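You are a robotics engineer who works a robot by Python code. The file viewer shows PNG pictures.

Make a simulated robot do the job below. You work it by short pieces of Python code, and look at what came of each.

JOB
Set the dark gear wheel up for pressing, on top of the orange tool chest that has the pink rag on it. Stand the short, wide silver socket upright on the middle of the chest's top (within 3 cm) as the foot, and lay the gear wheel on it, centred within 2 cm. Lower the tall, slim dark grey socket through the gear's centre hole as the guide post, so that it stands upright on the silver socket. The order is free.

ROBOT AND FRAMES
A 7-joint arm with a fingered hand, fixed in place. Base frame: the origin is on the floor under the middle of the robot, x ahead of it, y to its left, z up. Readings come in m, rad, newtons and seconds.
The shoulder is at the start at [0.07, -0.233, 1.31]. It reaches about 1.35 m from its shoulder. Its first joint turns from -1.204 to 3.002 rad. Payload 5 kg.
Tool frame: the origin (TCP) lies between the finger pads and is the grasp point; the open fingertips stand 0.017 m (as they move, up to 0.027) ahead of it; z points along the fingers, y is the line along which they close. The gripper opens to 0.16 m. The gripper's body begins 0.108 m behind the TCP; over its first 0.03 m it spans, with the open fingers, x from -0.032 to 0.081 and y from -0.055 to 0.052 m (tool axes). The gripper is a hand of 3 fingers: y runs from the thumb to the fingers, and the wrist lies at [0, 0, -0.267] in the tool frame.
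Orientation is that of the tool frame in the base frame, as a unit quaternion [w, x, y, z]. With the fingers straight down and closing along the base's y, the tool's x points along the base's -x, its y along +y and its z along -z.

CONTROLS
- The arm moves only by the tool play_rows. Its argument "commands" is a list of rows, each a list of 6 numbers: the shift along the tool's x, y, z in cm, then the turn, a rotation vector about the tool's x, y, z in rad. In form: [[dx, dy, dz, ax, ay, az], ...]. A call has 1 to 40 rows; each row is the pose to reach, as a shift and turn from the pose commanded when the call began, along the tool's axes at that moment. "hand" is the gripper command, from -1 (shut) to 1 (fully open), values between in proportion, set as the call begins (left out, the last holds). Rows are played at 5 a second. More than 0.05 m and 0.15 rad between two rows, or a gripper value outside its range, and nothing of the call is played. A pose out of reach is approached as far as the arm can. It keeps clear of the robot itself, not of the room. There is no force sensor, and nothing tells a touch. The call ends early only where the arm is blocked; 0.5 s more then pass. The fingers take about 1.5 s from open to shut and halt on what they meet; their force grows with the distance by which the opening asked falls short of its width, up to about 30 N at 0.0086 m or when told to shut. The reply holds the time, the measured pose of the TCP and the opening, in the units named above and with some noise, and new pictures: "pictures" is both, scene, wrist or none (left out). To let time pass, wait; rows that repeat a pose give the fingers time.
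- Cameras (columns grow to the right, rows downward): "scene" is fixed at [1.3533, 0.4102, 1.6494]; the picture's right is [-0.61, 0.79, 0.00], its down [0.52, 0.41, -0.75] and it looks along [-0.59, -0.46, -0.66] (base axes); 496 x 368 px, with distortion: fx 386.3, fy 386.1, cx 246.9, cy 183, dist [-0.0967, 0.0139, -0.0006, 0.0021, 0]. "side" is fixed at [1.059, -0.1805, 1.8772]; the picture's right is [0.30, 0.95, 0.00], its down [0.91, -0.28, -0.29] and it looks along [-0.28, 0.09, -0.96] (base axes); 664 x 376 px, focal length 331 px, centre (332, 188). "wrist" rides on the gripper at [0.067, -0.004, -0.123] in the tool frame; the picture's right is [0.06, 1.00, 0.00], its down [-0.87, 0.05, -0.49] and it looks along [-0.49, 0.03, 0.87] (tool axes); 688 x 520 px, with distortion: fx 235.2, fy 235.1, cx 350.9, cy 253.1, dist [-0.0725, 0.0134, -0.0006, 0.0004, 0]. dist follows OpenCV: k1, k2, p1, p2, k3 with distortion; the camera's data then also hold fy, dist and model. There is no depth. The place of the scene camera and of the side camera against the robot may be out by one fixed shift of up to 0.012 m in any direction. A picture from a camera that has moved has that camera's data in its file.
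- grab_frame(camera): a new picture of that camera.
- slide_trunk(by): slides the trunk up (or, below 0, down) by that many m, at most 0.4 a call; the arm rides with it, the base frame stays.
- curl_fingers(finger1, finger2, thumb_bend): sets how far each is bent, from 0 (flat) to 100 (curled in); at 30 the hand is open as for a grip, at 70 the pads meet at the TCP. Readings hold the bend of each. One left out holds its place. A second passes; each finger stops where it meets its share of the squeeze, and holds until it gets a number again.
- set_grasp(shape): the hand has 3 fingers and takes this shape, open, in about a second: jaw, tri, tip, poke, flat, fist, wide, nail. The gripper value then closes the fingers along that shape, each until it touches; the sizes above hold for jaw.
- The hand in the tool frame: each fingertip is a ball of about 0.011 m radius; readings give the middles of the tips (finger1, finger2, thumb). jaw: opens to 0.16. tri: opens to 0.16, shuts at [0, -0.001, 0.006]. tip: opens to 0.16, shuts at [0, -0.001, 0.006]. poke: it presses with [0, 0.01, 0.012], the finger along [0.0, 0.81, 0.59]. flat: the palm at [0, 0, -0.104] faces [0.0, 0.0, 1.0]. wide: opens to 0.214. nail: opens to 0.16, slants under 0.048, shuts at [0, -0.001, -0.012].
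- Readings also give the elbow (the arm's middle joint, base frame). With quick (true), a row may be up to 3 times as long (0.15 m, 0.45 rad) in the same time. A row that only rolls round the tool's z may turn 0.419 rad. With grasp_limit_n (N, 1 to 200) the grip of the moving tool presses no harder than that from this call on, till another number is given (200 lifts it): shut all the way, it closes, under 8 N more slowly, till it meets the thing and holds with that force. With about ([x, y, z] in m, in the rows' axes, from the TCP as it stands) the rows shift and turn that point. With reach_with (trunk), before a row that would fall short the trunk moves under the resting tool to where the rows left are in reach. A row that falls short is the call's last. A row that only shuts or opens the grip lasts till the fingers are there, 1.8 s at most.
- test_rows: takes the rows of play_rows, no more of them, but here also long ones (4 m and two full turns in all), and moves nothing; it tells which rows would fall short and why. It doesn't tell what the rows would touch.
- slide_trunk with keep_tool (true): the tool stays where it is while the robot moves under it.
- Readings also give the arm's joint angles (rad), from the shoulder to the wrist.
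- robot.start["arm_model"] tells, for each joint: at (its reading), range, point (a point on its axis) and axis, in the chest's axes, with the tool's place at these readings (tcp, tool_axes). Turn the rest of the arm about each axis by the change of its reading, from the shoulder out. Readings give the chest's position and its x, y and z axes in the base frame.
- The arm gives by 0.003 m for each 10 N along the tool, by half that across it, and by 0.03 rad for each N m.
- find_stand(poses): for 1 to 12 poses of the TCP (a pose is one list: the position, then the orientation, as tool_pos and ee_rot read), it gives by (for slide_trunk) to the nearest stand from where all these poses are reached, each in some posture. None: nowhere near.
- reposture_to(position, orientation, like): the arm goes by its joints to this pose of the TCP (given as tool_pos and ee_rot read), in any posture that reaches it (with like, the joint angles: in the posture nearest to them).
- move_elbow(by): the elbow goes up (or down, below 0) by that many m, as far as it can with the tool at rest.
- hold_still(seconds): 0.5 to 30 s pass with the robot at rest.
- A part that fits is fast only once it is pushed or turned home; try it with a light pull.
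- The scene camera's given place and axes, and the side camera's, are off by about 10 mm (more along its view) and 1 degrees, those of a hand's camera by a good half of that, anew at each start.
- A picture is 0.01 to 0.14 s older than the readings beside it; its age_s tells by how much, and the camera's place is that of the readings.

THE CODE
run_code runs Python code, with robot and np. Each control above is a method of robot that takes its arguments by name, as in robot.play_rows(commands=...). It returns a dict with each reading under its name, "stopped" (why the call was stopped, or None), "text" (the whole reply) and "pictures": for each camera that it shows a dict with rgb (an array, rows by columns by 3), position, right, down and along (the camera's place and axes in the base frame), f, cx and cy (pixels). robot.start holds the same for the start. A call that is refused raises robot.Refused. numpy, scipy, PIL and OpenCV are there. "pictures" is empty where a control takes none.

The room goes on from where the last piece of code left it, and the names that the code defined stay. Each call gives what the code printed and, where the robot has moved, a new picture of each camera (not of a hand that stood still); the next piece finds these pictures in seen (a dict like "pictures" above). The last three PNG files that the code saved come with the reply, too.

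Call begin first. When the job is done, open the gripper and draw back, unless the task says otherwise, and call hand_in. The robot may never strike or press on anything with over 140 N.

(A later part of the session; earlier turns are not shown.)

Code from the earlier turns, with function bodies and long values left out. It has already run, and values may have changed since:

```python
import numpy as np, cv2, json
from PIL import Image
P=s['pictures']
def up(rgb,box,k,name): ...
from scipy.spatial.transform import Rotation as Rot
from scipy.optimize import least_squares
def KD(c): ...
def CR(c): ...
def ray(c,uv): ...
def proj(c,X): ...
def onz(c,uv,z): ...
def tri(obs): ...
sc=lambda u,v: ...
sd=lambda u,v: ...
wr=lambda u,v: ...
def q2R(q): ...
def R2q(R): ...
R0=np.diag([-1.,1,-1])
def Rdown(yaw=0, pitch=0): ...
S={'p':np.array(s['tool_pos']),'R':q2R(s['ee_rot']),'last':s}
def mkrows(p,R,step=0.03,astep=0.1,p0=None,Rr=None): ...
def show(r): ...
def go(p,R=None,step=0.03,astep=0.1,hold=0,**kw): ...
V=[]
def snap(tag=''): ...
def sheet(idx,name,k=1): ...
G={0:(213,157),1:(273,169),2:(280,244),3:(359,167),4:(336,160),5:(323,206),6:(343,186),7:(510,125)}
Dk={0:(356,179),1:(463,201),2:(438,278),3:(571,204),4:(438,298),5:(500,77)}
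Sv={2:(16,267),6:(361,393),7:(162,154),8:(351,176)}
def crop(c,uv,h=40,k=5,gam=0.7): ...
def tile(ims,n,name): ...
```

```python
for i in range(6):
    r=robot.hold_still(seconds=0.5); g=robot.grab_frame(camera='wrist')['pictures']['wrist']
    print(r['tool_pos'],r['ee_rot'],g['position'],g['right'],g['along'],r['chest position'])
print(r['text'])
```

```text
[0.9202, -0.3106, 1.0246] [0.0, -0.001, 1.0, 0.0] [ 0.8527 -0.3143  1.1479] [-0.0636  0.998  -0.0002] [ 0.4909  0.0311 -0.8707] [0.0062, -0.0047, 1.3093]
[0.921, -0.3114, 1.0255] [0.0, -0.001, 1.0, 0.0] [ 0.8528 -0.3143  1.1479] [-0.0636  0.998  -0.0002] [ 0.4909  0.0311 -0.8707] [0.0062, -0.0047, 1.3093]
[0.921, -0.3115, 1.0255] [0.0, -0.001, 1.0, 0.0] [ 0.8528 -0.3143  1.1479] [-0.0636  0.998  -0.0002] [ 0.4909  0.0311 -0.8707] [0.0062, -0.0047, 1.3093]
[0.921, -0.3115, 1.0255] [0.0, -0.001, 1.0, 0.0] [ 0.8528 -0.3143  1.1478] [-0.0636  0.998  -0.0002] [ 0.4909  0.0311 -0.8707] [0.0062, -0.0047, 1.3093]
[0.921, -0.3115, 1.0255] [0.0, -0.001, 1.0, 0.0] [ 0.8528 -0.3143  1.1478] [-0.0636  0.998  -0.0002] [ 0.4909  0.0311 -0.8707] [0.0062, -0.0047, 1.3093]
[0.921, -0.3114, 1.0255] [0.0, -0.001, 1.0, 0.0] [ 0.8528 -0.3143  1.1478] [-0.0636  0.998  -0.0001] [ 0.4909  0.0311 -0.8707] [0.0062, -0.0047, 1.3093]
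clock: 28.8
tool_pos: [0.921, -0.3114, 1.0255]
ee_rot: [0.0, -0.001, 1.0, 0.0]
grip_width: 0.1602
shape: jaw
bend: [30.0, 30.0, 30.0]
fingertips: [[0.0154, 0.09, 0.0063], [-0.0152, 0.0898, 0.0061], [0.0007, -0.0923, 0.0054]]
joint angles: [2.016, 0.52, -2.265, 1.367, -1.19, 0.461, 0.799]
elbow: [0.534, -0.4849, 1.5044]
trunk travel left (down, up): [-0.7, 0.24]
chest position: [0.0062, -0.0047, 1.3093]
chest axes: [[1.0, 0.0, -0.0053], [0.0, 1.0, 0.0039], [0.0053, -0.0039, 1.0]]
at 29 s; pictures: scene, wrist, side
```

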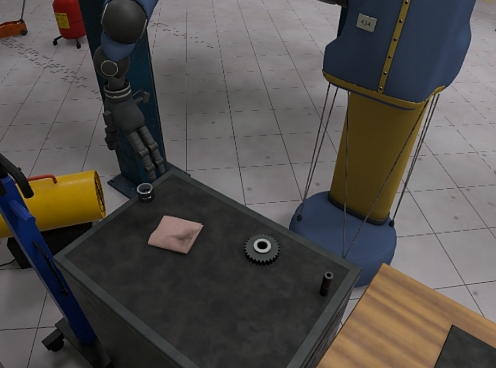

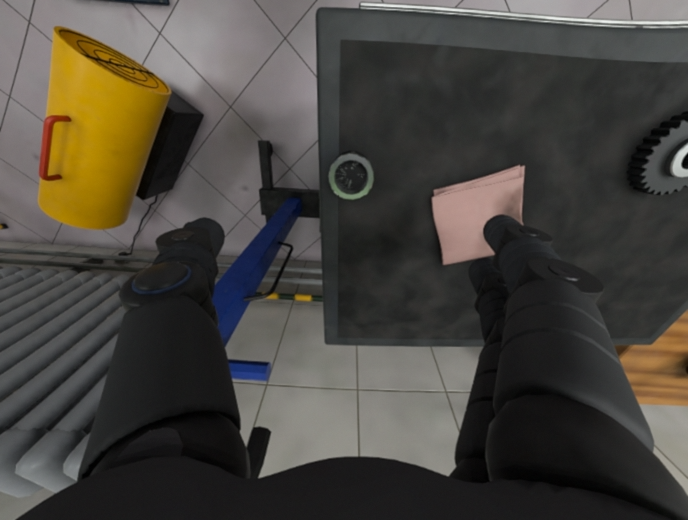

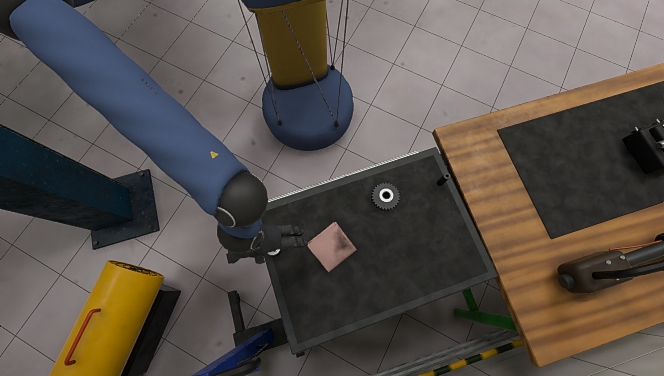

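```python
from scipy.ndimage import map_coordinates, gaussian_filter
ts=[];Rs=[]
for c in V:
    R=q2R(c['tq']); ts.append(R.T@(c['position']-c['tp'])); Rs.append(R.T@CR(c).T)
ts=np.array(ts); print(ts.mean(0),ts.std(0))
Rm=Rot.from_matrix(Rs).mean().as_matrix(); tm=ts.mean(0); print(Rm.T)
CAL=np.zeros(6)
def cal(c,x=None):
    x=CAL if x is None else x
    Rc=CR(c).T; d=dict(c)
    d['position']=np.array(c['position'])+Rc@x[:3]
    R2=Rc@Rot.from_rotvec(x[3:6]).as_matrix()
    d['right'],d['down'],d['along']=R2.T
    return d
def toolpose(c):
    R=CR(c).T@Rm.T; return np.array(c['position'])-R@tm,R
def gray(c): return np.asarray(c['rgb']).astype(float).mean(2)
def edges(c,X,r,sign,w=0.003,n=48,ang=None,minm=2.0,axes=None):
    g=gaussian_filter(gray(c),0.5); out=[]
    e1,e2=(np.array([1.,0,0]),np.array([0,1.,0])) if axes is None else axes
    for a in (np.linspace(0,2*np.pi,n,endpoint=False) if ang is None else ang):
        rr=np.linspace(r-w,r+w,61)
        uv=proj(c,X+np.outer(rr,np.cos(a)*e1+np.sin(a)*e2))
        if uv.min()<2 or uv[:,0].max()>g.shape[1]-3 or uv[:,1].max()>g.shape[0]-3: continue
        pr=map_coordinates(g,[uv[:,1],uv[:,0]],order=3,prefilter=False)
        ds=np.linalg.norm(uv[1]-uv[0]); d=np.gradient(pr)*sign/ds
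        i=d.argmax()
        if 0<i<60 and d[i]>minm: out.append(uv[i])
    return np.array(out)
def rays(c,uv):
    K,D=KD(c)
    n=cv2.undistortPointsIter(np.array(uv,float).reshape(-1,1,2),K,D,None,None,(3,100,1e-10))[:,0]
    return np.c_[n,np.ones(len(n))]@CR(c)
def backz(c,uv,z):
    d=rays(c,uv); o=np.array(c['position']); return o+d*((z-o[2])/d[:,2])[:,None]
def fitc(Pn):
    A=np.c_[2*Pn[:,:2],np.ones(len(Pn))]; x=np.linalg.lstsq(A,(Pn[:,:2]**2).sum(1),rcond=None)[0]
    x0=[x[0],x[1],np.sqrt(x[2]+x[0]**2+x[1]**2)]
    f=least_squares(lambda x:np.hypot(Pn[:,0]-x[0],Pn[:,1]-x[1])-x[2],x0,loss='soft_l1',f_scale=0.0002,x_scale=0.001)
    return f.x,np.std(f.fun)
def circ(c,X,r,sign,w=0.003,**kw):
    X=np.array(X,float)
    for it in range(3):
        e=edges(c,X,r,sign,w if it==0 else min(w,0.002),**kw)
        x,sd_=fitc(backz(c,e,X[2])); X=np.r_[x[:2],X[2]]; r=x[2]
    return X,r,sd_,e
E={}
for nm,O,z,r0,sg,w in (('gear_in',G,0.89,0.0125,1,0.004),('gear_out',G,0.89,0.022,-1,0.004),('dark_in',Dk,0.936,0.005,1,0.003),('silv_in',{7:Sv[7],8:Sv[8],6:Sv[6]},0.90,0.0165,1,0.003),('silv_out',{7:Sv[7],8:Sv[8]},0.90,0.023,-1,0.003),('dark_out',{0:Dk[0]},0.936,0.01,-1,0.003)):
    for i,uv in O.items():
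        X,r,sd_,e=circ(V[i],onz(V[i],uv,z),r0,sg,w)
        E[nm,i]=(X,r,e); print(nm,i,X,round(r,4),round(sd_,5),len(e))
```

```text
[ 0.067  -0.0035 -0.1231] [0.0007 0.0009 0.0006]
[[ 0.0624  0.998   0.0007]
 [-0.869   0.0547 -0.4918]
 [-0.4909  0.0301  0.8707]]
gear_in 0 [0.8503 0.0658 0.89  ] 0.0129 8e-05 48
gear_in 1 [0.8491 0.0644 0.89  ] 0.013 0.0001 48
gear_in 2 [0.8513 0.0656 0.89  ] 0.0129 0.0001 48
gear_in 3 [0.8494 0.0656 0.89  ] 0.013 8e-05 48
gear_in 4 [0.8482 0.0654 0.89  ] 0.013 9e-05 48
gear_in 5 [0.8509 0.0638 0.89  ] 0.013 7e-05 48
gear_in 6 [0.8521 0.0628 0.89  ] 0.013 9e-05 48
gear_in 7 [0.8518 0.0651 0.89  ] 0.0129 5e-05 48
gear_out 0 [0.85   0.0668 0.89  ] 0.0223 0.00033 48
gear_out 1 [0.849  0.0649 0.89  ] 0.022 0.00028 48
gear_out 2 [0.8506 0.0661 0.89  ] 0.0224 0.00031 48
gear_out 3 [0.8493 0.0655 0.89  ] 0.0216 9e-05 48
gear_out 4 [0.848  0.0654 0.89  ] 0.0217 0.00012 48
gear_out 5 [0.8509 0.064  0.89  ] 0.022 0.00023 48
gear_out 6 [0.8522 0.0631 0.89  ] 0.0218 0.00013 48
gear_out 7 [0.8519 0.0649 0.89  ] 0.0218 0.00018 48
dark_in 0 [0.8581 0.2506 0.936 ] 0.005 6e-05 48
dark_in 1 [0.8569 0.2511 0.936 ] 0.0052 4e-05 48
dark_in 2 [0.8602 0.252  0.936 ] 0.0051 0.0001 48
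dark_in 3 [0.8568 0.2524 0.936 ] 0.0051 4e-05 48
dark_in 4 [0.8564 0.2531 0.936 ] 0.0049 0.0001 48
dark_in 5 [0.8586 0.2495 0.936 ] 0.0052 4e-05 48
silv_in 7 [ 0.9039 -0.3139  0.9   ] 0.0172 0.00015 48
silv_in 8 [ 0.903  -0.3113  0.9   ] 0.0173 0.00015 48
silv_in 6 [ 0.9042 -0.3228  0.9   ] 0.0158 0.00082 28
silv_out 7 [ 0.904  -0.3131  0.9   ] 0.0232 0.00052 47
silv_out 8 [ 0.9027 -0.3114  0.9   ] 0.0232 0.00032 48
dark_out 0 [0.8578 0.2508 0.936 ] 0.0098 0.00017 48
at 29 s; pictures: none, as the robot has not moved
```

```python
use=[k for k in E if k[0] in('gear_in','dark_in') or (k[0]=='silv_in' and k[1]!=6)]
names=['gear_in','dark_in','silv_in']
def res(x,verbose=False):
    out=[x[:3]/0.005,x[3:6]/0.01]
    for nm,i in use:
        j=6+4*names.index(nm); c=cal(V[i],x[:6]); X=x[j:j+3]; r=x[j+3]
        e=E[nm,i][2]; Pn=backz(c,e,X[2]); dist=np.linalg.norm(X-c['position'])
        rr=(np.hypot(*(Pn-X)[:,:2].T)-r)/dist*235
        out.append(rr/0.15/np.sqrt(len(e))*2)
        if verbose: print(nm,i,np.round((fitc(Pn)[0]-[X[0],X[1],r])*1000,2))
    return np.concatenate(out)
x0=np.r_[np.zeros(6),0.85,0.065,0.89,0.013,0.857,0.25,0.936,0.005,0.903,-0.311,0.9,0.017]
f=least_squares(res,x0,x_scale=0.001); print(f.x); res(f.x,True)
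print(np.sqrt(np.diag(np.linalg.inv(f.jac.T@f.jac))))
CAL=f.x[:6].copy()
def ortho(c,z,x0=0.68,x1=1.24,y0=-0.40,y1=0.36,res=0.001,gam=0.6):
    xs=np.arange(x0,x1,res); ys=np.arange(y0,y1,res)
    Y,X=np.meshgrid(ys,xs); Pn=np.c_[X.ravel(),Y.ravel(),np.full(X.size,z)]
    Yc=(Pn-c['position'])@CR(c).T; K,D=KD(c)
    a=Yc[:,0]/Yc[:,2]; b=Yc[:,1]/Yc[:,2]; r2=a*a+b*b; k=1+D[0]*r2+D[1]*r2*r2
    u=K[0,0]*(a*k+2*D[2]*a*b+D[3]*(r2+2*a*a))+K[0,2]; v=K[1,1]*(b*k+D[2]*(r2+2*b*b)+2*D[3]*a*b)+K[1,2]
    u[Yc[:,2]<0.01]=-10
    o=cv2.remap(np.asarray(c['rgb']).astype(np.float32),u.reshape(X.shape).astype(np.float32),v.reshape(X.shape).astype(np.float32),cv2.INTER_CUBIC)
    return (255*(np.clip(o,0,255)/255)**gam).astype(np.uint8)
tile([ortho(cal(V[i]),0.86) for i in (1,3,7,8)],2,'a.png')
```

```text
[-0.0024  0.0074 -0.002   0.0236  0.0013 -0.0025  0.8494  0.0632  0.8945
  0.0129  0.857   0.2478  0.9421  0.005   0.9026 -0.3137  0.908   0.017 ]
gear_in 0 [-0.54  0.2  -0.03]
gear_in 1 [-0.58 -1.07  0.07]
gear_in 2 [ 0.43  0.99 -0.24]
gear_in 3 [-0.07  0.09  0.06]
gear_in 4 [0.13 0.3  0.04]
gear_in 5 [-0.53 -0.41 -0.07]
gear_in 6 [ 0.38  0.18 -0.02]
gear_in 7 [ 0.88 -0.08  0.04]
dark_in 0 [-0.08  0.46 -0.09]
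dark_in 1 [-0.34 -0.07  0.09]
dark_in 2 [ 0.6   0.07 -0.08]
dark_in 3 [-0.09  0.24  0.03]
dark_in 4 [-0.04 -0.44 -0.28]
dark_in 5 [ 0.04 -0.22  0.17]
silv_in 7 [ 0.84 -0.08  0.01]
silv_in 8 [-0.47  0.05 -0.01]
[0.0002 0.0024 0.0042 0.0011 0.0007 0.0004 0.0001 0.0001 0.0049 0.
 0.0001 0.0001 0.0049 0.     0.0001 0.0001 0.0049 0.0001]
at 29 s; pictures: a.png
```

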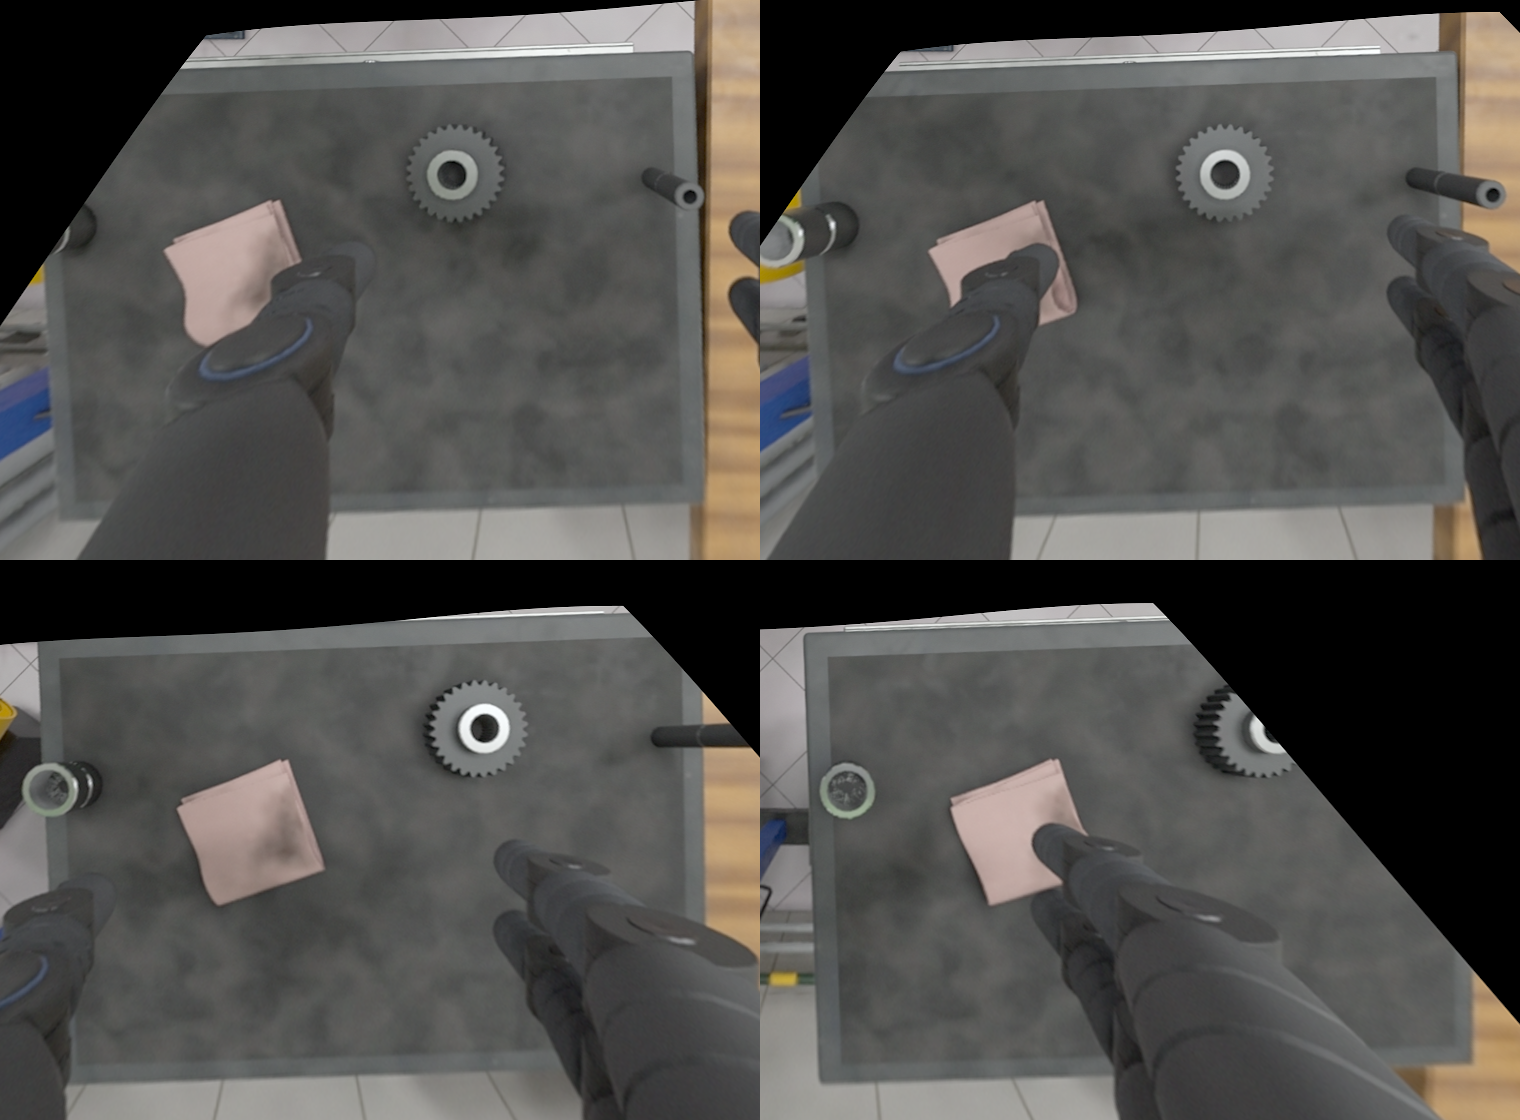

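```python
def Rt(yaw=0,pitch=0,roll=0):
    return Rot.from_euler('z',yaw,degrees=True).as_matrix()@Rot.from_euler('x',roll,degrees=True).as_matrix()@Rdown(0,pitch)
def snap(tag='',wait=1.0):
    r=robot.hold_still(seconds=wait)
    c=dict(robot.grab_frame(camera='wrist')['pictures']['wrist']); c['tag']=tag; c['tp']=np.array(r['tool_pos']); c['tq']=r['ee_rot']; c['cp']=S['p'].copy(); c['cR']=S['R'].copy(); c['r']=r
    V.append(c); p,R=toolpose(c); print('view',len(V)-1,tag,'tool',p,'read',c['tp'],'roterr',Rot.from_matrix(R@S['R'].T).as_rotvec())
    return c
def ok(p,R):
    t=robot.test_rows(commands=mkrows(p,R))['text']; 
    if 'every row' not in t: print(t)
    return 'every row' in t
go([0.90,-0.1,1.05],R0)
for p,R,t in (([0.87,0.08,1.03],Rt(0,-28,0),'p-28'),([0.86,0.06,1.04],Rt(0,0,28),'r28'),([0.78,0.08,1.03],Rt(0,28,0),'p28'),([0.86,0.09,1.04],Rt(0,0,-28),'r-28')):
    if ok(p,R): go(p,R); snap(t)
sheet(range(9,len(V)),'a.png')
```

```text
t 30.9 pos [0.8995, -0.1023, 1.056] err mm [-0.5 -2.3  6. ] rot err [0.    0.    0.002] w 0.1602 stop None
   J [2.009, 0.312, -2.133, 1.403, -1.223, 0.471, 1.054] elbow [0.5692, -0.3759, 1.5175] trunk [-0.7, 0.24]
would fall short: row 7 (row 7: joint 3, 5 at its end (1 is at the shoulder); short by 0.024 m and 0.07 rad; another posture of the arm reaches the last pose; with reach_with the robot looks for a place from which the rows are in reach)
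fingertips at the last pose, as now bent (base frame): [[0.853, 0.169, 1.035], [0.88, 0.169, 1.021], [0.867, -0.013, 1.029]]
t 32.6 pos [0.8592, 0.0587, 1.0432] err mm [-0.8 -1.3  3.2] rot err [-0.0021 -0.0019 -0.0005] w 0.1602 stop None
   J [1.833, 0.44, -1.871, 1.56, -0.913, 0.417, 1.262] elbow [0.5782, -0.4397, 1.4338] trunk [-0.7, 0.24]
view 9 r28 tool [0.859  0.0573 1.0434] read [0.8592 0.0588 1.043 ] roterr [-0.0003 -0.0022  0.0003]
t 36.0 pos [0.7799, 0.0823, 1.0321] err mm [-0.1  2.3  2.1] rot err [0.0015 0.0016 0.0024] w 0.1602 stop None
   J [2.005, 0.188, -1.991, 1.92, -1.178, -0.199, 1.703] elbow [0.5828, -0.3044, 1.5316] trunk [-0.7, 0.24]
view 10 p28 tool [0.779  0.0794 1.0353] read [0.7797 0.0822 1.0324] roterr [ 0.0023 -0.0006  0.0021]
t 39.6 pos [0.8596, 0.0907, 1.0421] err mm [-0.4  0.7  2.1] rot err [-0.0042 -0.001   0.0044] w 0.1602 stop None
   J [2.025, -0.337, -2.424, 1.08, -1.44, 0.689, 1.107] elbow [0.5524, -0.0237, 1.5119] trunk [-0.7, 0.24]
view 11 r-28 tool [0.8596 0.089  1.0419] read [0.8597 0.0907 1.0422] roterr [-0.0021 -0.0022  0.0019]
at 41 s; pictures: scene, wrist, side, a.png
```

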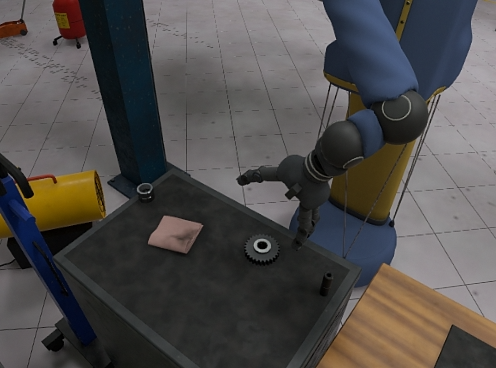

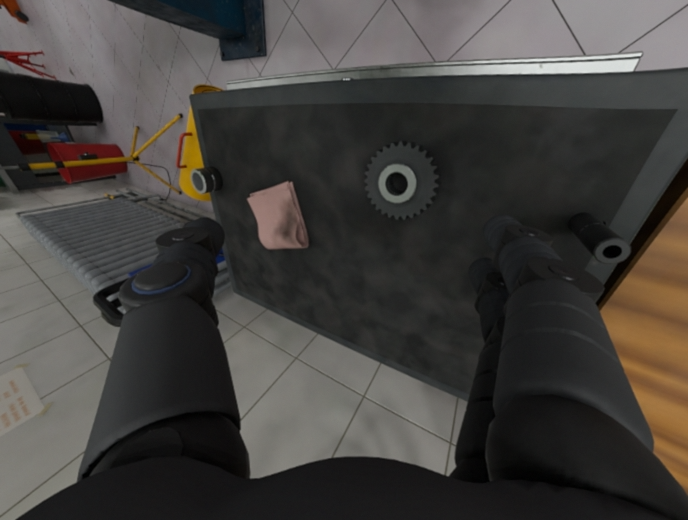

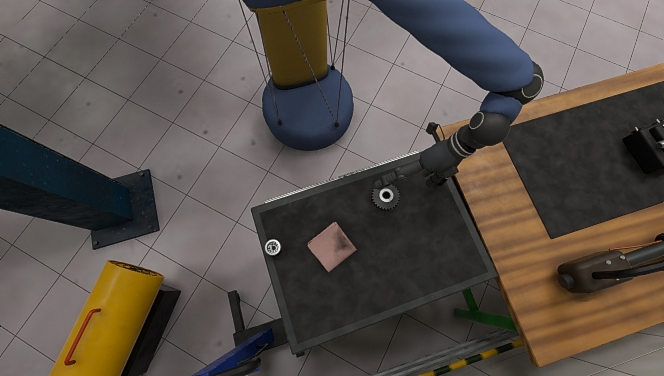

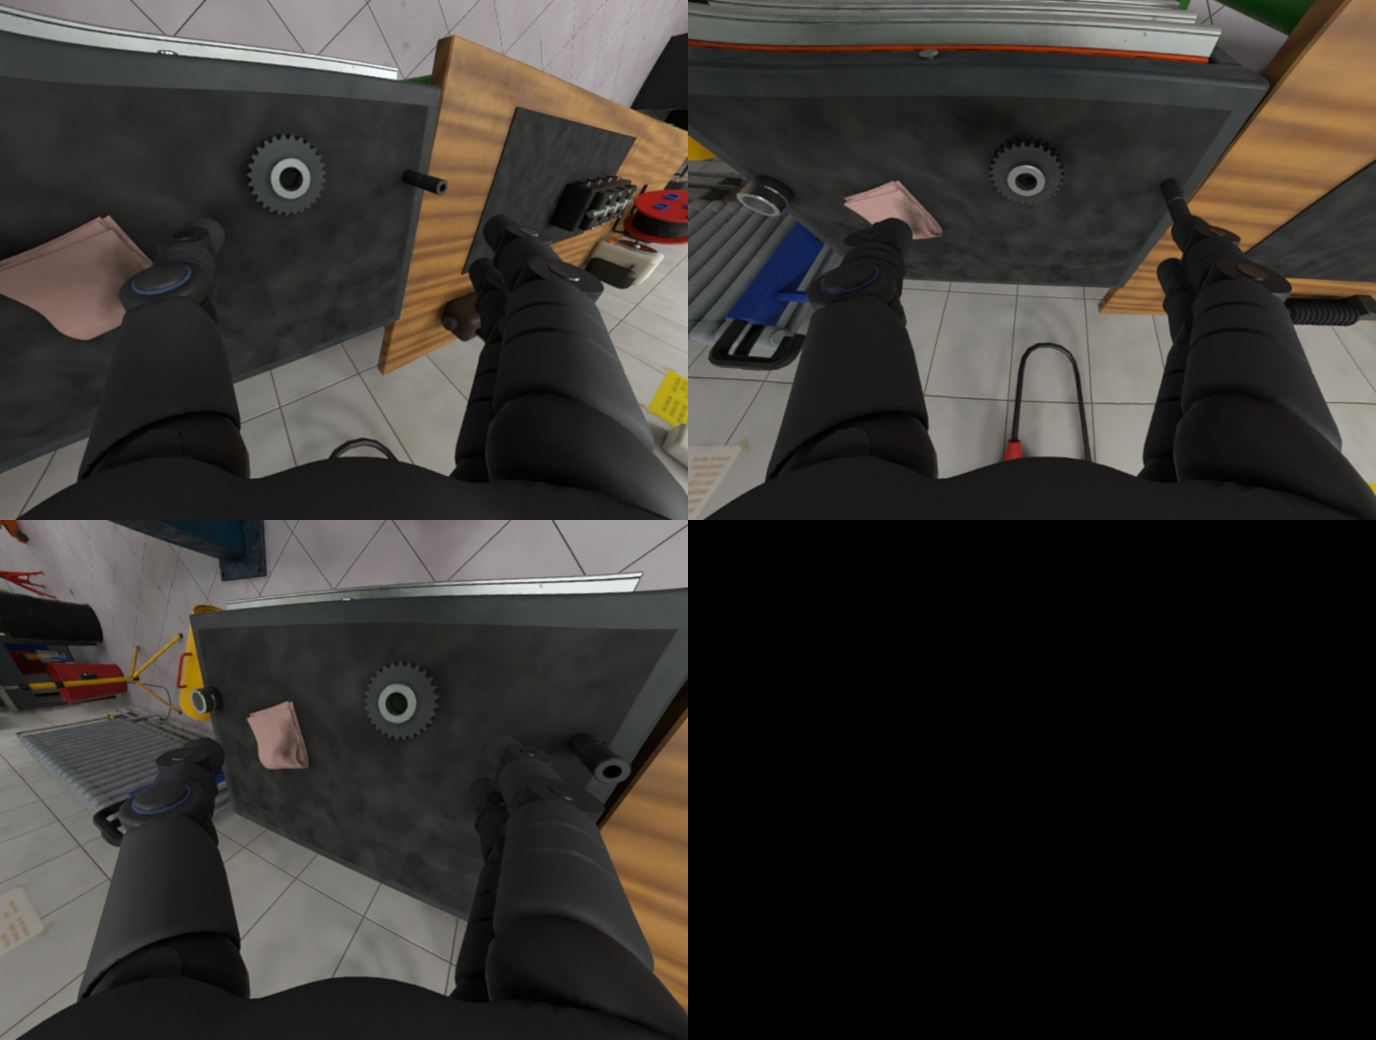

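```python
go([0.88,0.05,1.06],R0)
Xg=np.array([0.8494,0.0632,0.8945]);Xd=np.array([0.857,0.2478,0.9421]);Xs=np.array([0.9026,-0.3137,0.908])
for nm,X,r0,idx in (('gear_in',Xg,0.013,(9,10,11)),('dark_in',Xd,0.005,(9,11)),('silv_in',Xs,0.017,(10,))):
    for i in idx:
        X2,r,sd_,e=circ(cal(V[i]),X,r0,1,0.004 if nm!='silv_in' else 0.003); E[nm,i]=(X2,r,e); print(nm,i,X2,r,sd_,len(e))
        if sd_<0.0003: use.append((nm,i))
# mat corners
MC={'nl':[0.757,0.272,0.865],'nr':[0.778,-0.333,0.865],'fl':[1.17,0.285,0.865],'fr':[1.185,-0.32,0.865]}
ims=[];lab=[]
for k,X in MC.items():
    for i,c in enumerate(V):
        uv=proj(cal(c),X)[0]
        if 10<uv[0]<678 and 10<uv[1]<330 and k[0]=='n':
            uv=np.round(uv); im=crop(c,uv,16,8,0.6).copy(); cv2.putText(im,f'{k}{i} {int(uv[0])},{int(uv[1])}',(5,20),0,0.6,(255,255,0),1); ims.append(im)
tile(ims,5,'a.png')
```

```text
t 42.6 pos [0.8796, 0.047, 1.0627] err mm [-0.4 -3.   2.7] rot err [-0.004  0.     0.004] w 0.1602 stop None
   J [2.042, 0.096, -2.162, 1.36, -1.14, 0.56, 1.241] elbow [0.5785, -0.2583, 1.5461] trunk [-0.7, 0.24]
gear_in 9 [0.85   0.0596 0.8945] 0.012921668270173308 7.730182702182526e-05 48
gear_in 10 [0.849  0.062  0.8945] 0.012967803205839415 7.690039338926985e-05 48
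gear_in 11 [0.8501 0.0652 0.8945] 0.012940478222430198 8.04665097296201e-05 48
dark_in 9 [0.8563 0.2434 0.9421] 0.004713930534105769 0.0001800629476558035 48
dark_in 11 [0.8593 0.2499 0.9421] 0.005118888437221702 5.747486323107753e-05 48
silv_in 10 [ 0.8998 -0.3122  0.908 ] 0.0168076390038105 0.0006647427131441616 48
at 43 s; pictures: scene, wrist, side, a.png
```

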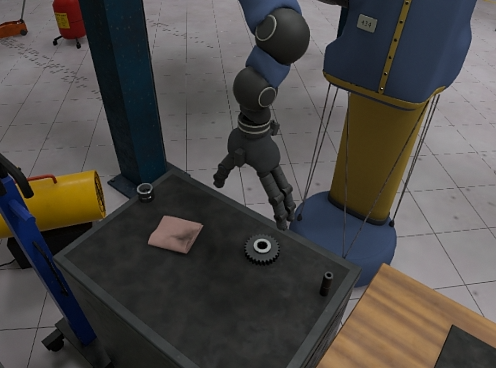

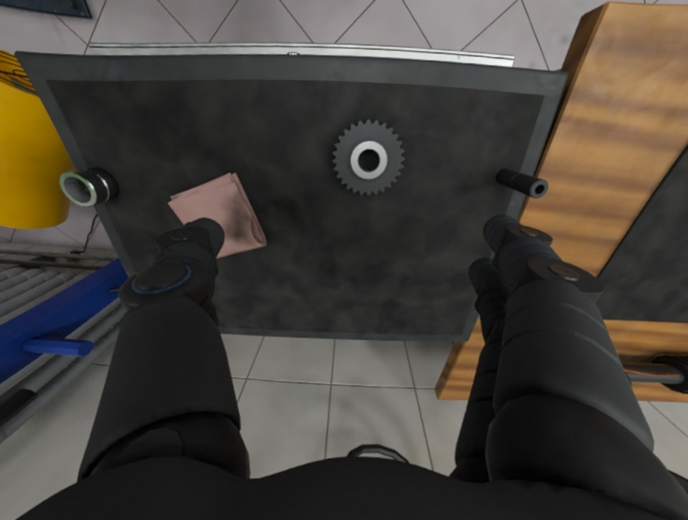

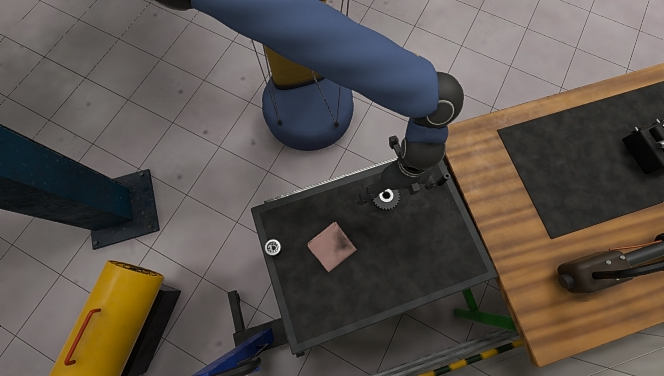

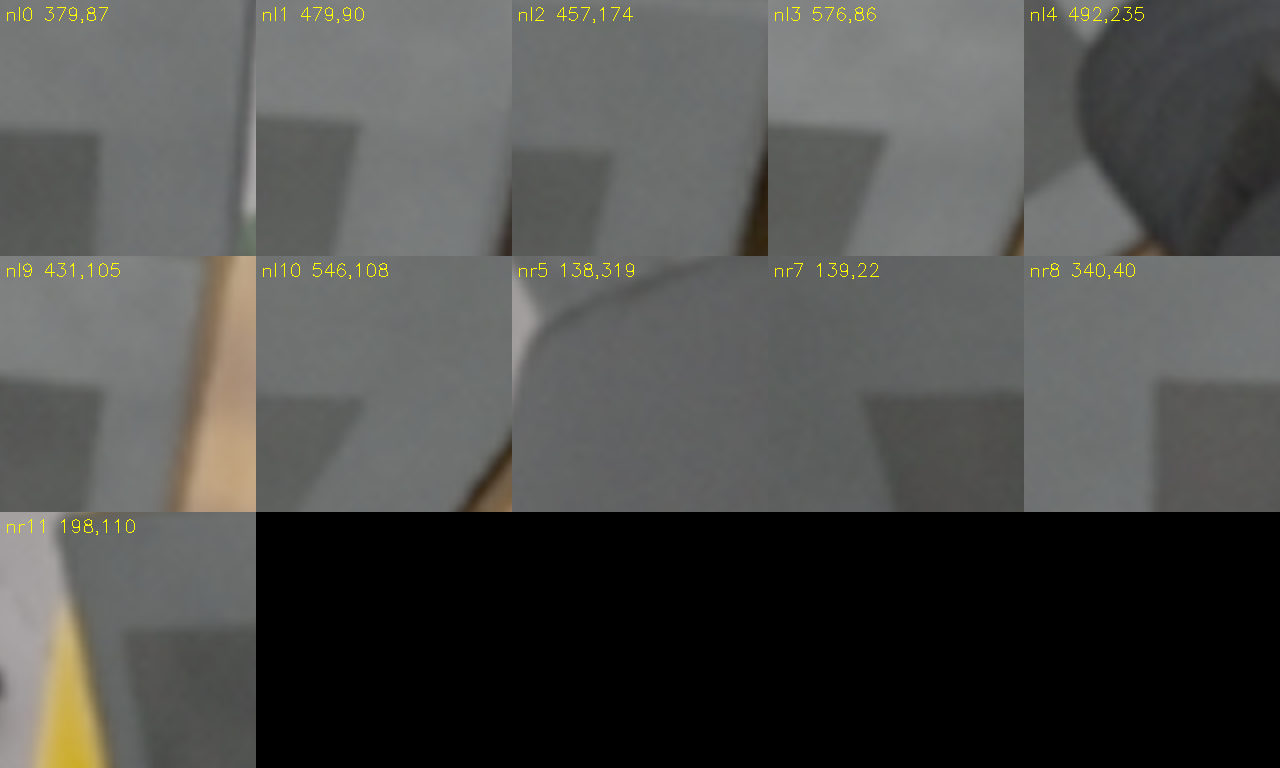

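```python
def cc(u,v,a,b): return (u-16+a/8,v-16+b/8)
PT={'nl':{0:cc(379,87,101,131),1:cc(479,90,105,122),2:cc(457,174,102,152),3:cc(576,86,122,133),9:cc(431,105,106,131),10:cc(546,108,110,143)},
    'nr':{7:cc(139,22,93,141),8:cc(340,40,130,124),11:cc(198,110,123,119)}}
nv=12
def calv(i,x):
    c=cal(V[i],x[:6]); j=24+3*i
    c['position']=c['position']+x[j:j+3]; return c
def res2(x,verbose=False):
    out=[x[:3]/0.004,x[3:6]/0.01,x[24:]/0.0007]
    for nm,i in use:
        j=6+4*names.index(nm); c=calv(i,x); X=x[j:j+3]; r=x[j+3]
        e=E[nm,i][2]; Pn=backz(c,e,X[2]); dist=np.linalg.norm(X-c['position'])
        rr=(np.hypot(*(Pn-X)[:,:2].T)-r)/dist*235
        out.append(rr/0.2/np.sqrt(len(e))*1.5)
        if verbose: print(nm,i,np.round((fitc(Pn)[0]-[X[0],X[1],r])*1000,2))
    for k,(nm,o) in enumerate(PT.items()):
        for i,uv in o.items():
            d=proj(calv(i,x),x[18+3*k:21+3*k])[0]-uv; out.append(d/0.3)
            if verbose: print(nm,i,d)
    return np.concatenate(out)
x0=np.r_[f.x,MC['nl'],MC['nr'],np.zeros(3*nv)]
f2=least_squares(res2,x0,x_scale=0.001); print(f2.x[:24]); res2(f2.x,True)
print(np.sqrt(np.diag(np.linalg.inv(f2.jac.T@f2.jac)))[:24])
for i in range(nv): print(i,np.round(f2.x[24+3*i:27+3*i]*1000,1),np.round((V[i]['tp']-toolpose(V[i])[0])*1000,1))
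CAL=f2.x[:6].copy()
# check against finger tips
c=cal(V[8]); p,R=toolpose(V[8])
im=np.asarray(c['rgb']).copy(); ims=[]
for t in ([0.015,0.090,0.006],[-0.015,0.090,0.006],[0.0007,-0.0923,0.0054]):
    X=p+R@t; uv=proj(c,X)[0]; o=crop(c,uv,40,6,0.5).copy()
    d=X-c['position'];d/=np.linalg.norm(d);e1=np.cross(d,[0,1,0]);e1/=np.linalg.norm(e1);e2=np.cross(d,e1)
    for a in np.linspace(0,6.28,40):
        q=(proj(c,X+0.011*(np.cos(a)*e1+np.sin(a)*e2))[0]-uv+40)*6; cv2.circle(o,tuple(map(int,q)),1,(255,0,0),-1)
    ims.append(o)
tile(ims,3,'a.png')
```

```text
[-0.0007  0.0004  0.0008  0.0069 -0.0037 -0.0037  0.8495  0.0631  0.89
  0.013   0.8568  0.2483  0.9367  0.005   0.902  -0.3137  0.902   0.0171
  0.7595  0.2673  0.8631  0.7799 -0.3324  0.8636]
gear_in 0 [-0.15  0.03 -0.  ]
gear_in 1 [ 0.02 -0.07  0.04]
gear_in 2 [-0.16  0.1  -0.12]
gear_in 3 [0.07 0.06 0.06]
gear_in 4 [-0.06  0.    0.  ]
gear_in 5 [-0.16  0.06 -0.02]
gear_in 6 [ 0.06  0.06 -0.01]
gear_in 7 [ 0.04 -0.04 -0.1 ]
dark_in 0 [ 0.05  0.07 -0.08]
dark_in 1 [-0.06  0.01  0.08]
dark_in 2 [ 0.11  0.05 -0.02]
dark_in 3 [-0.23 -0.01  0.03]
dark_in 4 [ 0.02  0.04 -0.21]
dark_in 5 [ 0.09 -0.05  0.12]
silv_in 7 [-0.01 -0.01  0.07]
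silv_in 8 [ 0.01  0.02 -0.02]
gear_in 9 [-0.04 -0.08  0.02]
gear_in 10 [ 0.23 -0.15  0.02]
gear_in 11 [0.08 0.02 0.02]
dark_in 9 [ 0.01 -0.07 -0.26]
dark_in 11 [ 0.01 -0.04  0.13]
nl 0 [ 0.1596 -0.0518]
nl 1 [-0.0722  0.1276]
nl 2 [ 0.1049 -0.1915]
nl 3 [ 0.0425 -0.0622]
nl 9 [-0.0791 -0.1602]
nl 10 [-0.1601  0.1903]
nr 7 [ 0.1333 -0.1671]
nr 8 [-0.082   0.0643]
nr 11 [-0.1248  0.159 ]
[0.0007 0.0007 0.0009 0.0017 0.0019 0.0017 0.0004 0.0004 0.0009 0.0001
 0.0005 0.0006 0.001  0.0001 0.0007 0.0008 0.0015 0.0001 0.0006 0.0007
 0.001  0.0008 0.0009 0.0015]
0 [ 0.  -0.2  0.2] [-0.   0.  -0.1]
1 [ 1.3  0.3 -0.5] [ 1.4  0.7 -1.3]
2 [-0.7 -0.8  0.1] [-1.3 -1.3  0.2]
3 [ 0.9 -0.5  0.7] [0.4 1.  0.4]
4 [ 0.5 -0.3 -0.1] [ 1.1 -0.2  0.2]
5 [0.4 0.  0.5] [ 0.7  1.7 -0.1]
6 [-0.6 -0.7  0.2] [-1.4 -0.1  0.6]
7 [-1.1  1.   0. ] [-1.   0.1  0.4]
8 [ 0.3 -0.4 -0.1] [ 0.5  0.1 -0.2]
9 [-0.3  0.8  0.4] [ 0.2  1.5 -0.4]
10 [-0.4  0.7 -1.7] [ 0.7  2.8 -2.9]
11 [-0.4  0.1  0.3] [0.1 1.7 0.3]
at 43 s; pictures: a.png
```

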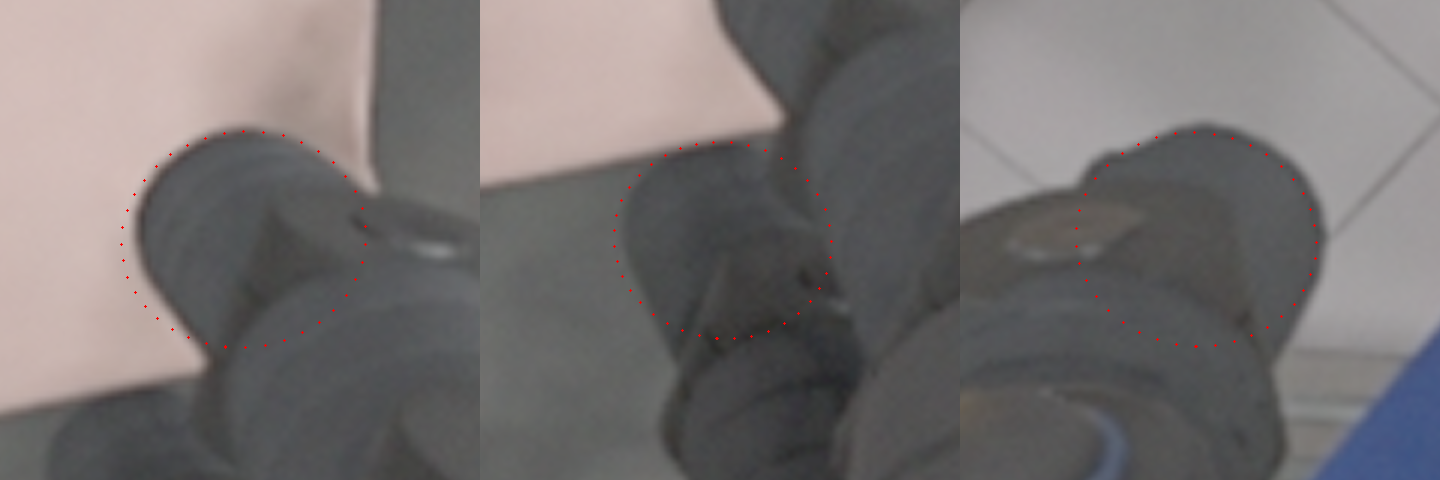

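```python
ZT=0.8633
Xg=f2.x[6:9].copy();Xd=f2.x[10:13].copy();Xs=f2.x[14:17].copy()
def cv_(c):
    d=cal(c); d['position']=d['position']+0.5*(c['tp']-toolpose(c)[0]); return d
go([1.08,-0.025,1.12],R0); c=snap('far')
Image.fromarray(ortho(cv_(c),ZT,res=0.0005)).save('a.png')
def ring(im,c,uv0,h,k,X,r,col=(255,0,0),n=60):
    for a in np.linspace(0,2*np.pi,n,endpoint=False):
        q=(proj(c,np.array(X)+r*np.array([np.cos(a),np.sin(a),0]))[0]-uv0+h)*k; cv2.circle(im,(int(round(q[0])),int(round(q[1]))),1,col,-1)
ims=[]
for i in (7,10,2,3):
    c=cv_(V[i]); uv=proj(c,Xg-[0,0,0.01])[0]; o=crop(c,uv,55,6,0.5).copy()
    ring(o,c,uv,55,6,Xg,0.0217); ring(o,c,uv,55,6,Xg-[0,0,0.006],0.045,(0,255,0)); ring(o,c,uv,55,6,[Xg[0],Xg[1],ZT],0.045,(0,200,255))
    ims.append(o)
tile(ims,2,'b.png')
```

```text
t 44.5 pos [1.0495, -0.0135, 1.1144] err mm [-30.5  11.5  -5.6] rot err [0.    0.    0.004] w 0.1602 stop None
   J [1.902, -0.169, -2.529, 0.532, -1.309, 1.025, 0.672] elbow [0.5992, -0.1185, 1.459] trunk [-0.7, 0.24]
clock: 44.5
tool_pos: [1.0495, -0.0135, 1.1144]
ee_rot: [0.0, -0.002, 1.0, 0.0]
grip_width: 0.1602
shape: jaw
bend: [30.0, 30.0, 30.0]
fingertips: [[0.0154, 0.09, 0.0063], [-0.0152, 0.0898, 0.0061], [0.0007, -0.0923, 0.0054]]
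joint angles: [1.902, -0.169, -2.529, 0.532, -1.309, 1.025, 0.672]
elbow: [0.5992, -0.1185, 1.459]
out of reach, approached as far as the arm can: row 7 (row 7: joint 3 at its end (1 is at the shoulder); short by 0.007 m and 0.0 rad)
joints allow a turn about the tool's z of: [2.443, -3.84]
trunk travel left (down, up): [-0.7, 0.24]
chest position: [0.0083, -0.0019, 1.3095]
chest axes: [[1.0, 0.0, -0.0065], [0.0001, 1.0, 0.001], [0.0065, -0.001, 1.0]]
view 12 far tool [ 1.0503 -0.0144  1.1134] read [ 1.0495 -0.0139  1.1132] roterr [-0.0045  0.0014  0.0054]
at 46 s; pictures: scene, wrist, side, a.png, b.png
```

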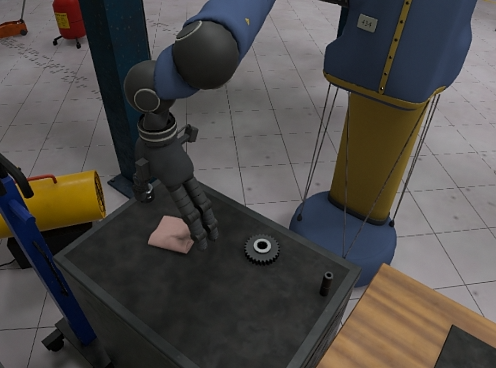

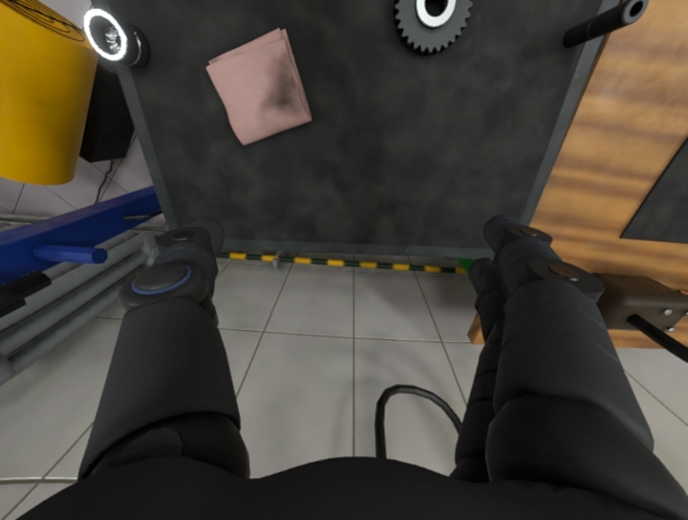

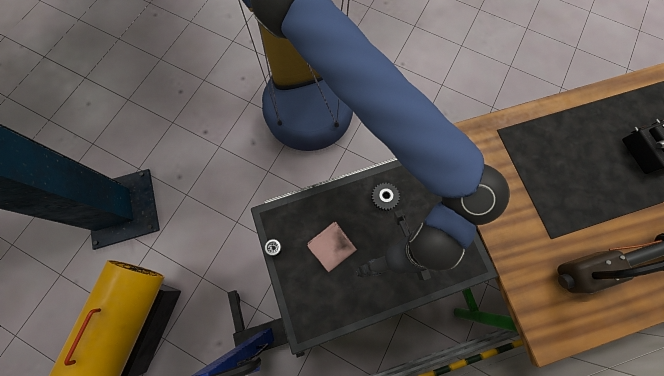

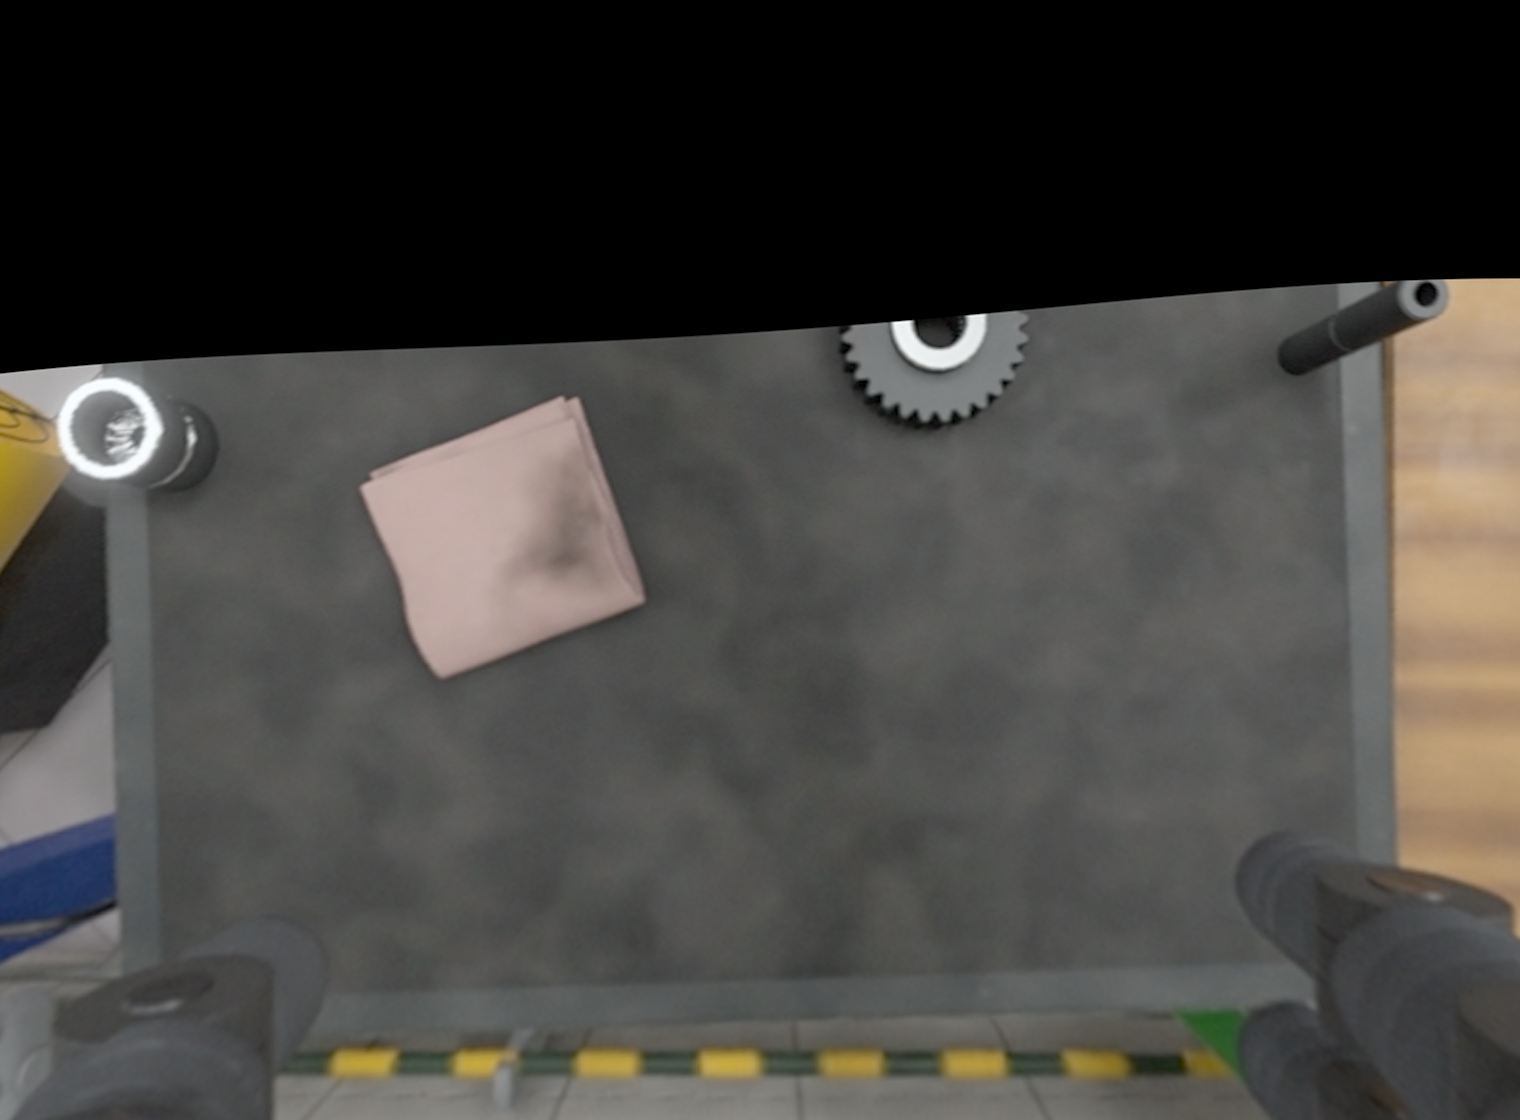

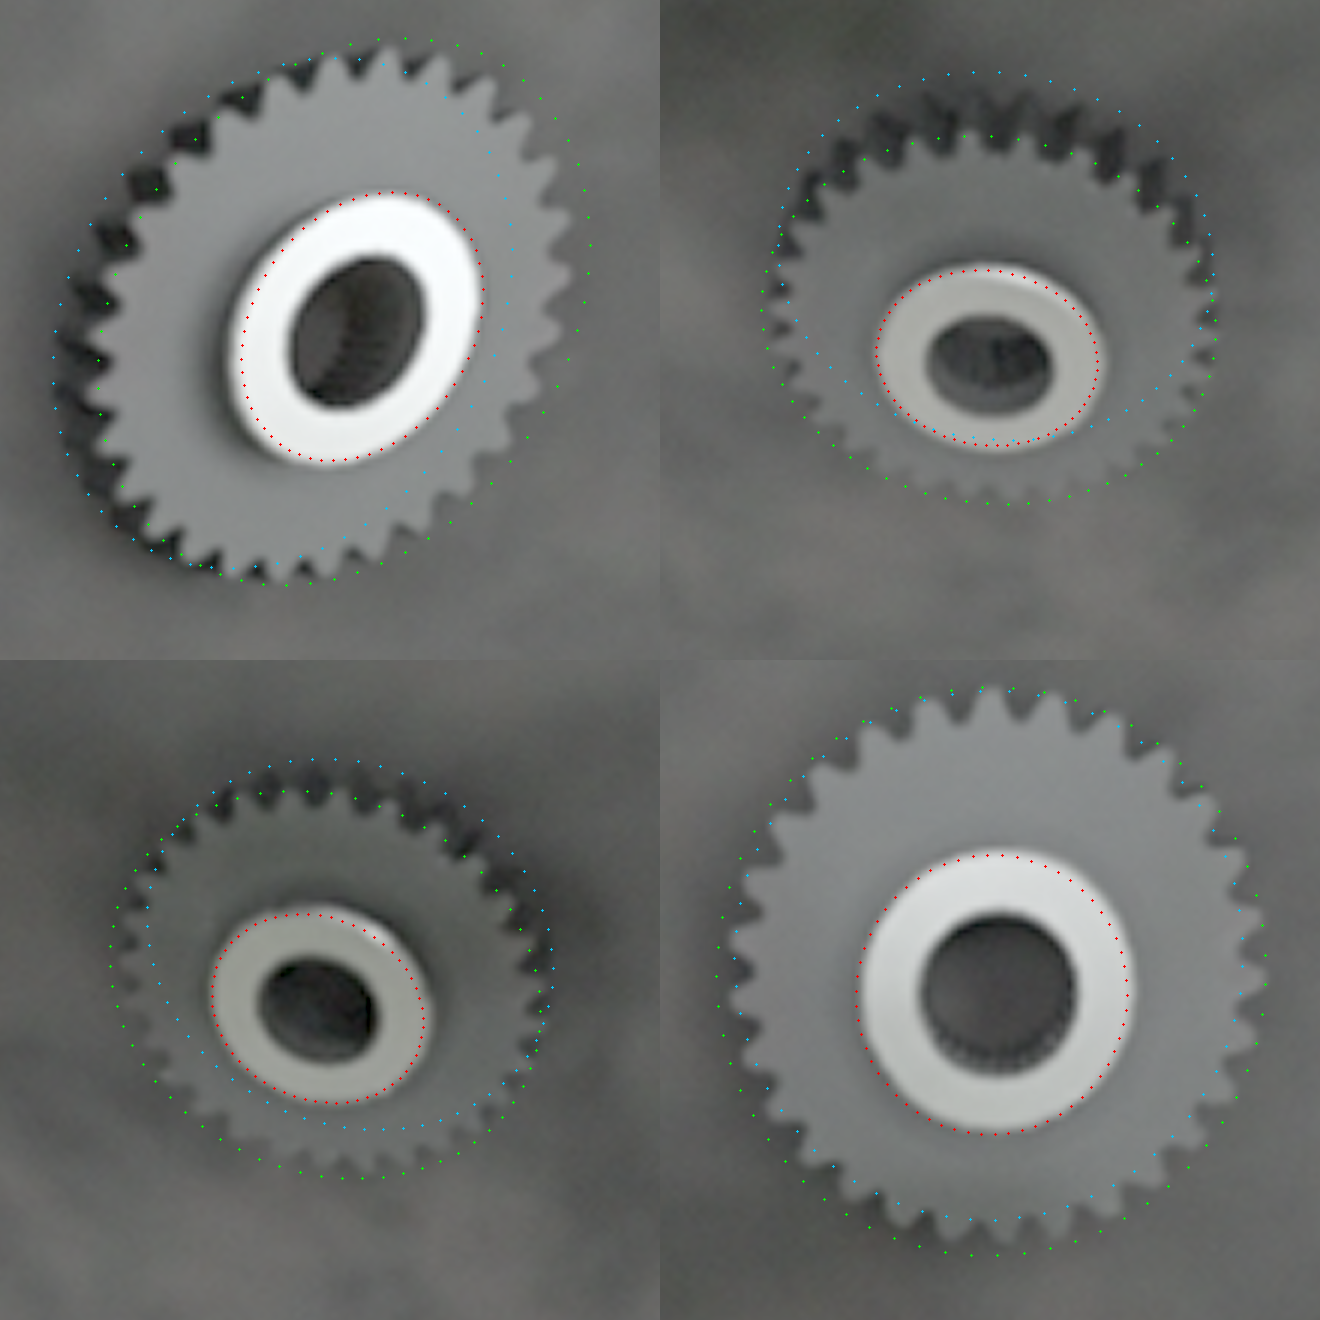

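```python
def meas(c=None):
    c=V[-1] if c is None else c
    p,R=toolpose(c); return 0.5*(p+c['tp']),R
S['p'],S['R']=meas()
go([0.90,-0.31,1.0],R0); c=snap('over silver')
for h in (0.5,0.25,0.0,-0.25,-0.5,-0.75,-1):
    r=robot.play_rows(commands=[[0]*6]*4,hand=h); print(h,r['grip_width'],r['bend'],r['fingertips'])
    if h in (0.0,-0.5,-0.75): snap('hand %.2f'%h,0.5)
r=robot.play_rows(commands=[[0]*6]*4,hand=0.1)
tile([crop(V[i],(350,260),130,2,0.6) for i in (-3,-2,-1)],3,'a.png')
```

```text
t 49.1 pos [0.8946, -0.3087, 0.9998] err mm [-5.4  1.3 -0.2] rot err [ 0.004 -0.004 -0.008] w 0.1602 stop None
   J [2.002, 0.562, -2.251, 1.454, -1.169, 0.401, 0.857] elbow [0.5253, -0.5089, 1.4953] trunk [-0.7, 0.24]
view 13 over silver tool [ 0.8946 -0.3092  1.0002] read [ 0.8946 -0.3084  0.9997] roterr [ 0.003  -0.0021 -0.006 ]
0.5 0.1158 [40.0, 40.0, 41.0] [[0.0152, 0.0701, 0.0061], [-0.0157, 0.0702, 0.0063], [-0.0001, -0.0719, 0.0046]]
0.25 0.0998 [45.0, 45.0, 45.0] [[0.0154, 0.0616, 0.0055], [-0.015, 0.0615, 0.0063], [0.0004, -0.0621, 0.0045]]
0.0 0.0799 [50.0, 50.0, 50.0] [[0.0151, 0.049, 0.0059], [-0.0144, 0.0497, 0.006], [-0.0002, -0.0516, 0.0056]]
view 14 hand 0.00 tool [ 0.8946 -0.3092  1.0002] read [ 0.8946 -0.3085  0.9997] roterr [ 0.003  -0.0021 -0.006 ]
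-0.25 0.0604 [55.0, 55.0, 55.0] [[0.0151, 0.0404, 0.0056], [-0.0152, 0.0408, 0.0059], [0.0003, -0.0419, 0.0054]]
-0.5 0.04 [60.0, 60.0, 60.0] [[0.0151, 0.0298, 0.006], [-0.0154, 0.0295, 0.0061], [-0.0004, -0.0312, 0.0048]]
view 15 hand -0.50 tool [ 0.8946 -0.3092  1.0002] read [ 0.8946 -0.3085  0.9997] roterr [ 0.0031 -0.0021 -0.006 ]
-0.75 0.0205 [65.0, 65.0, 65.0] [[0.0154, 0.0199, 0.0059], [-0.0155, 0.0195, 0.0052], [0.0002, -0.0219, 0.0052]]
view 16 hand -0.75 tool [ 0.8946 -0.3092  1.0002] read [ 0.8946 -0.3085  0.9997] roterr [ 0.0031 -0.0021 -0.006 ]
-1 0.0001 [72.0, 72.0, 70.0] [[0.0154, 0.0054, 0.0054], [-0.0152, 0.0054, 0.005], [0.0002, -0.0032, 0.0031]]
at 66 s; pictures: scene, wrist, side, a.png
```

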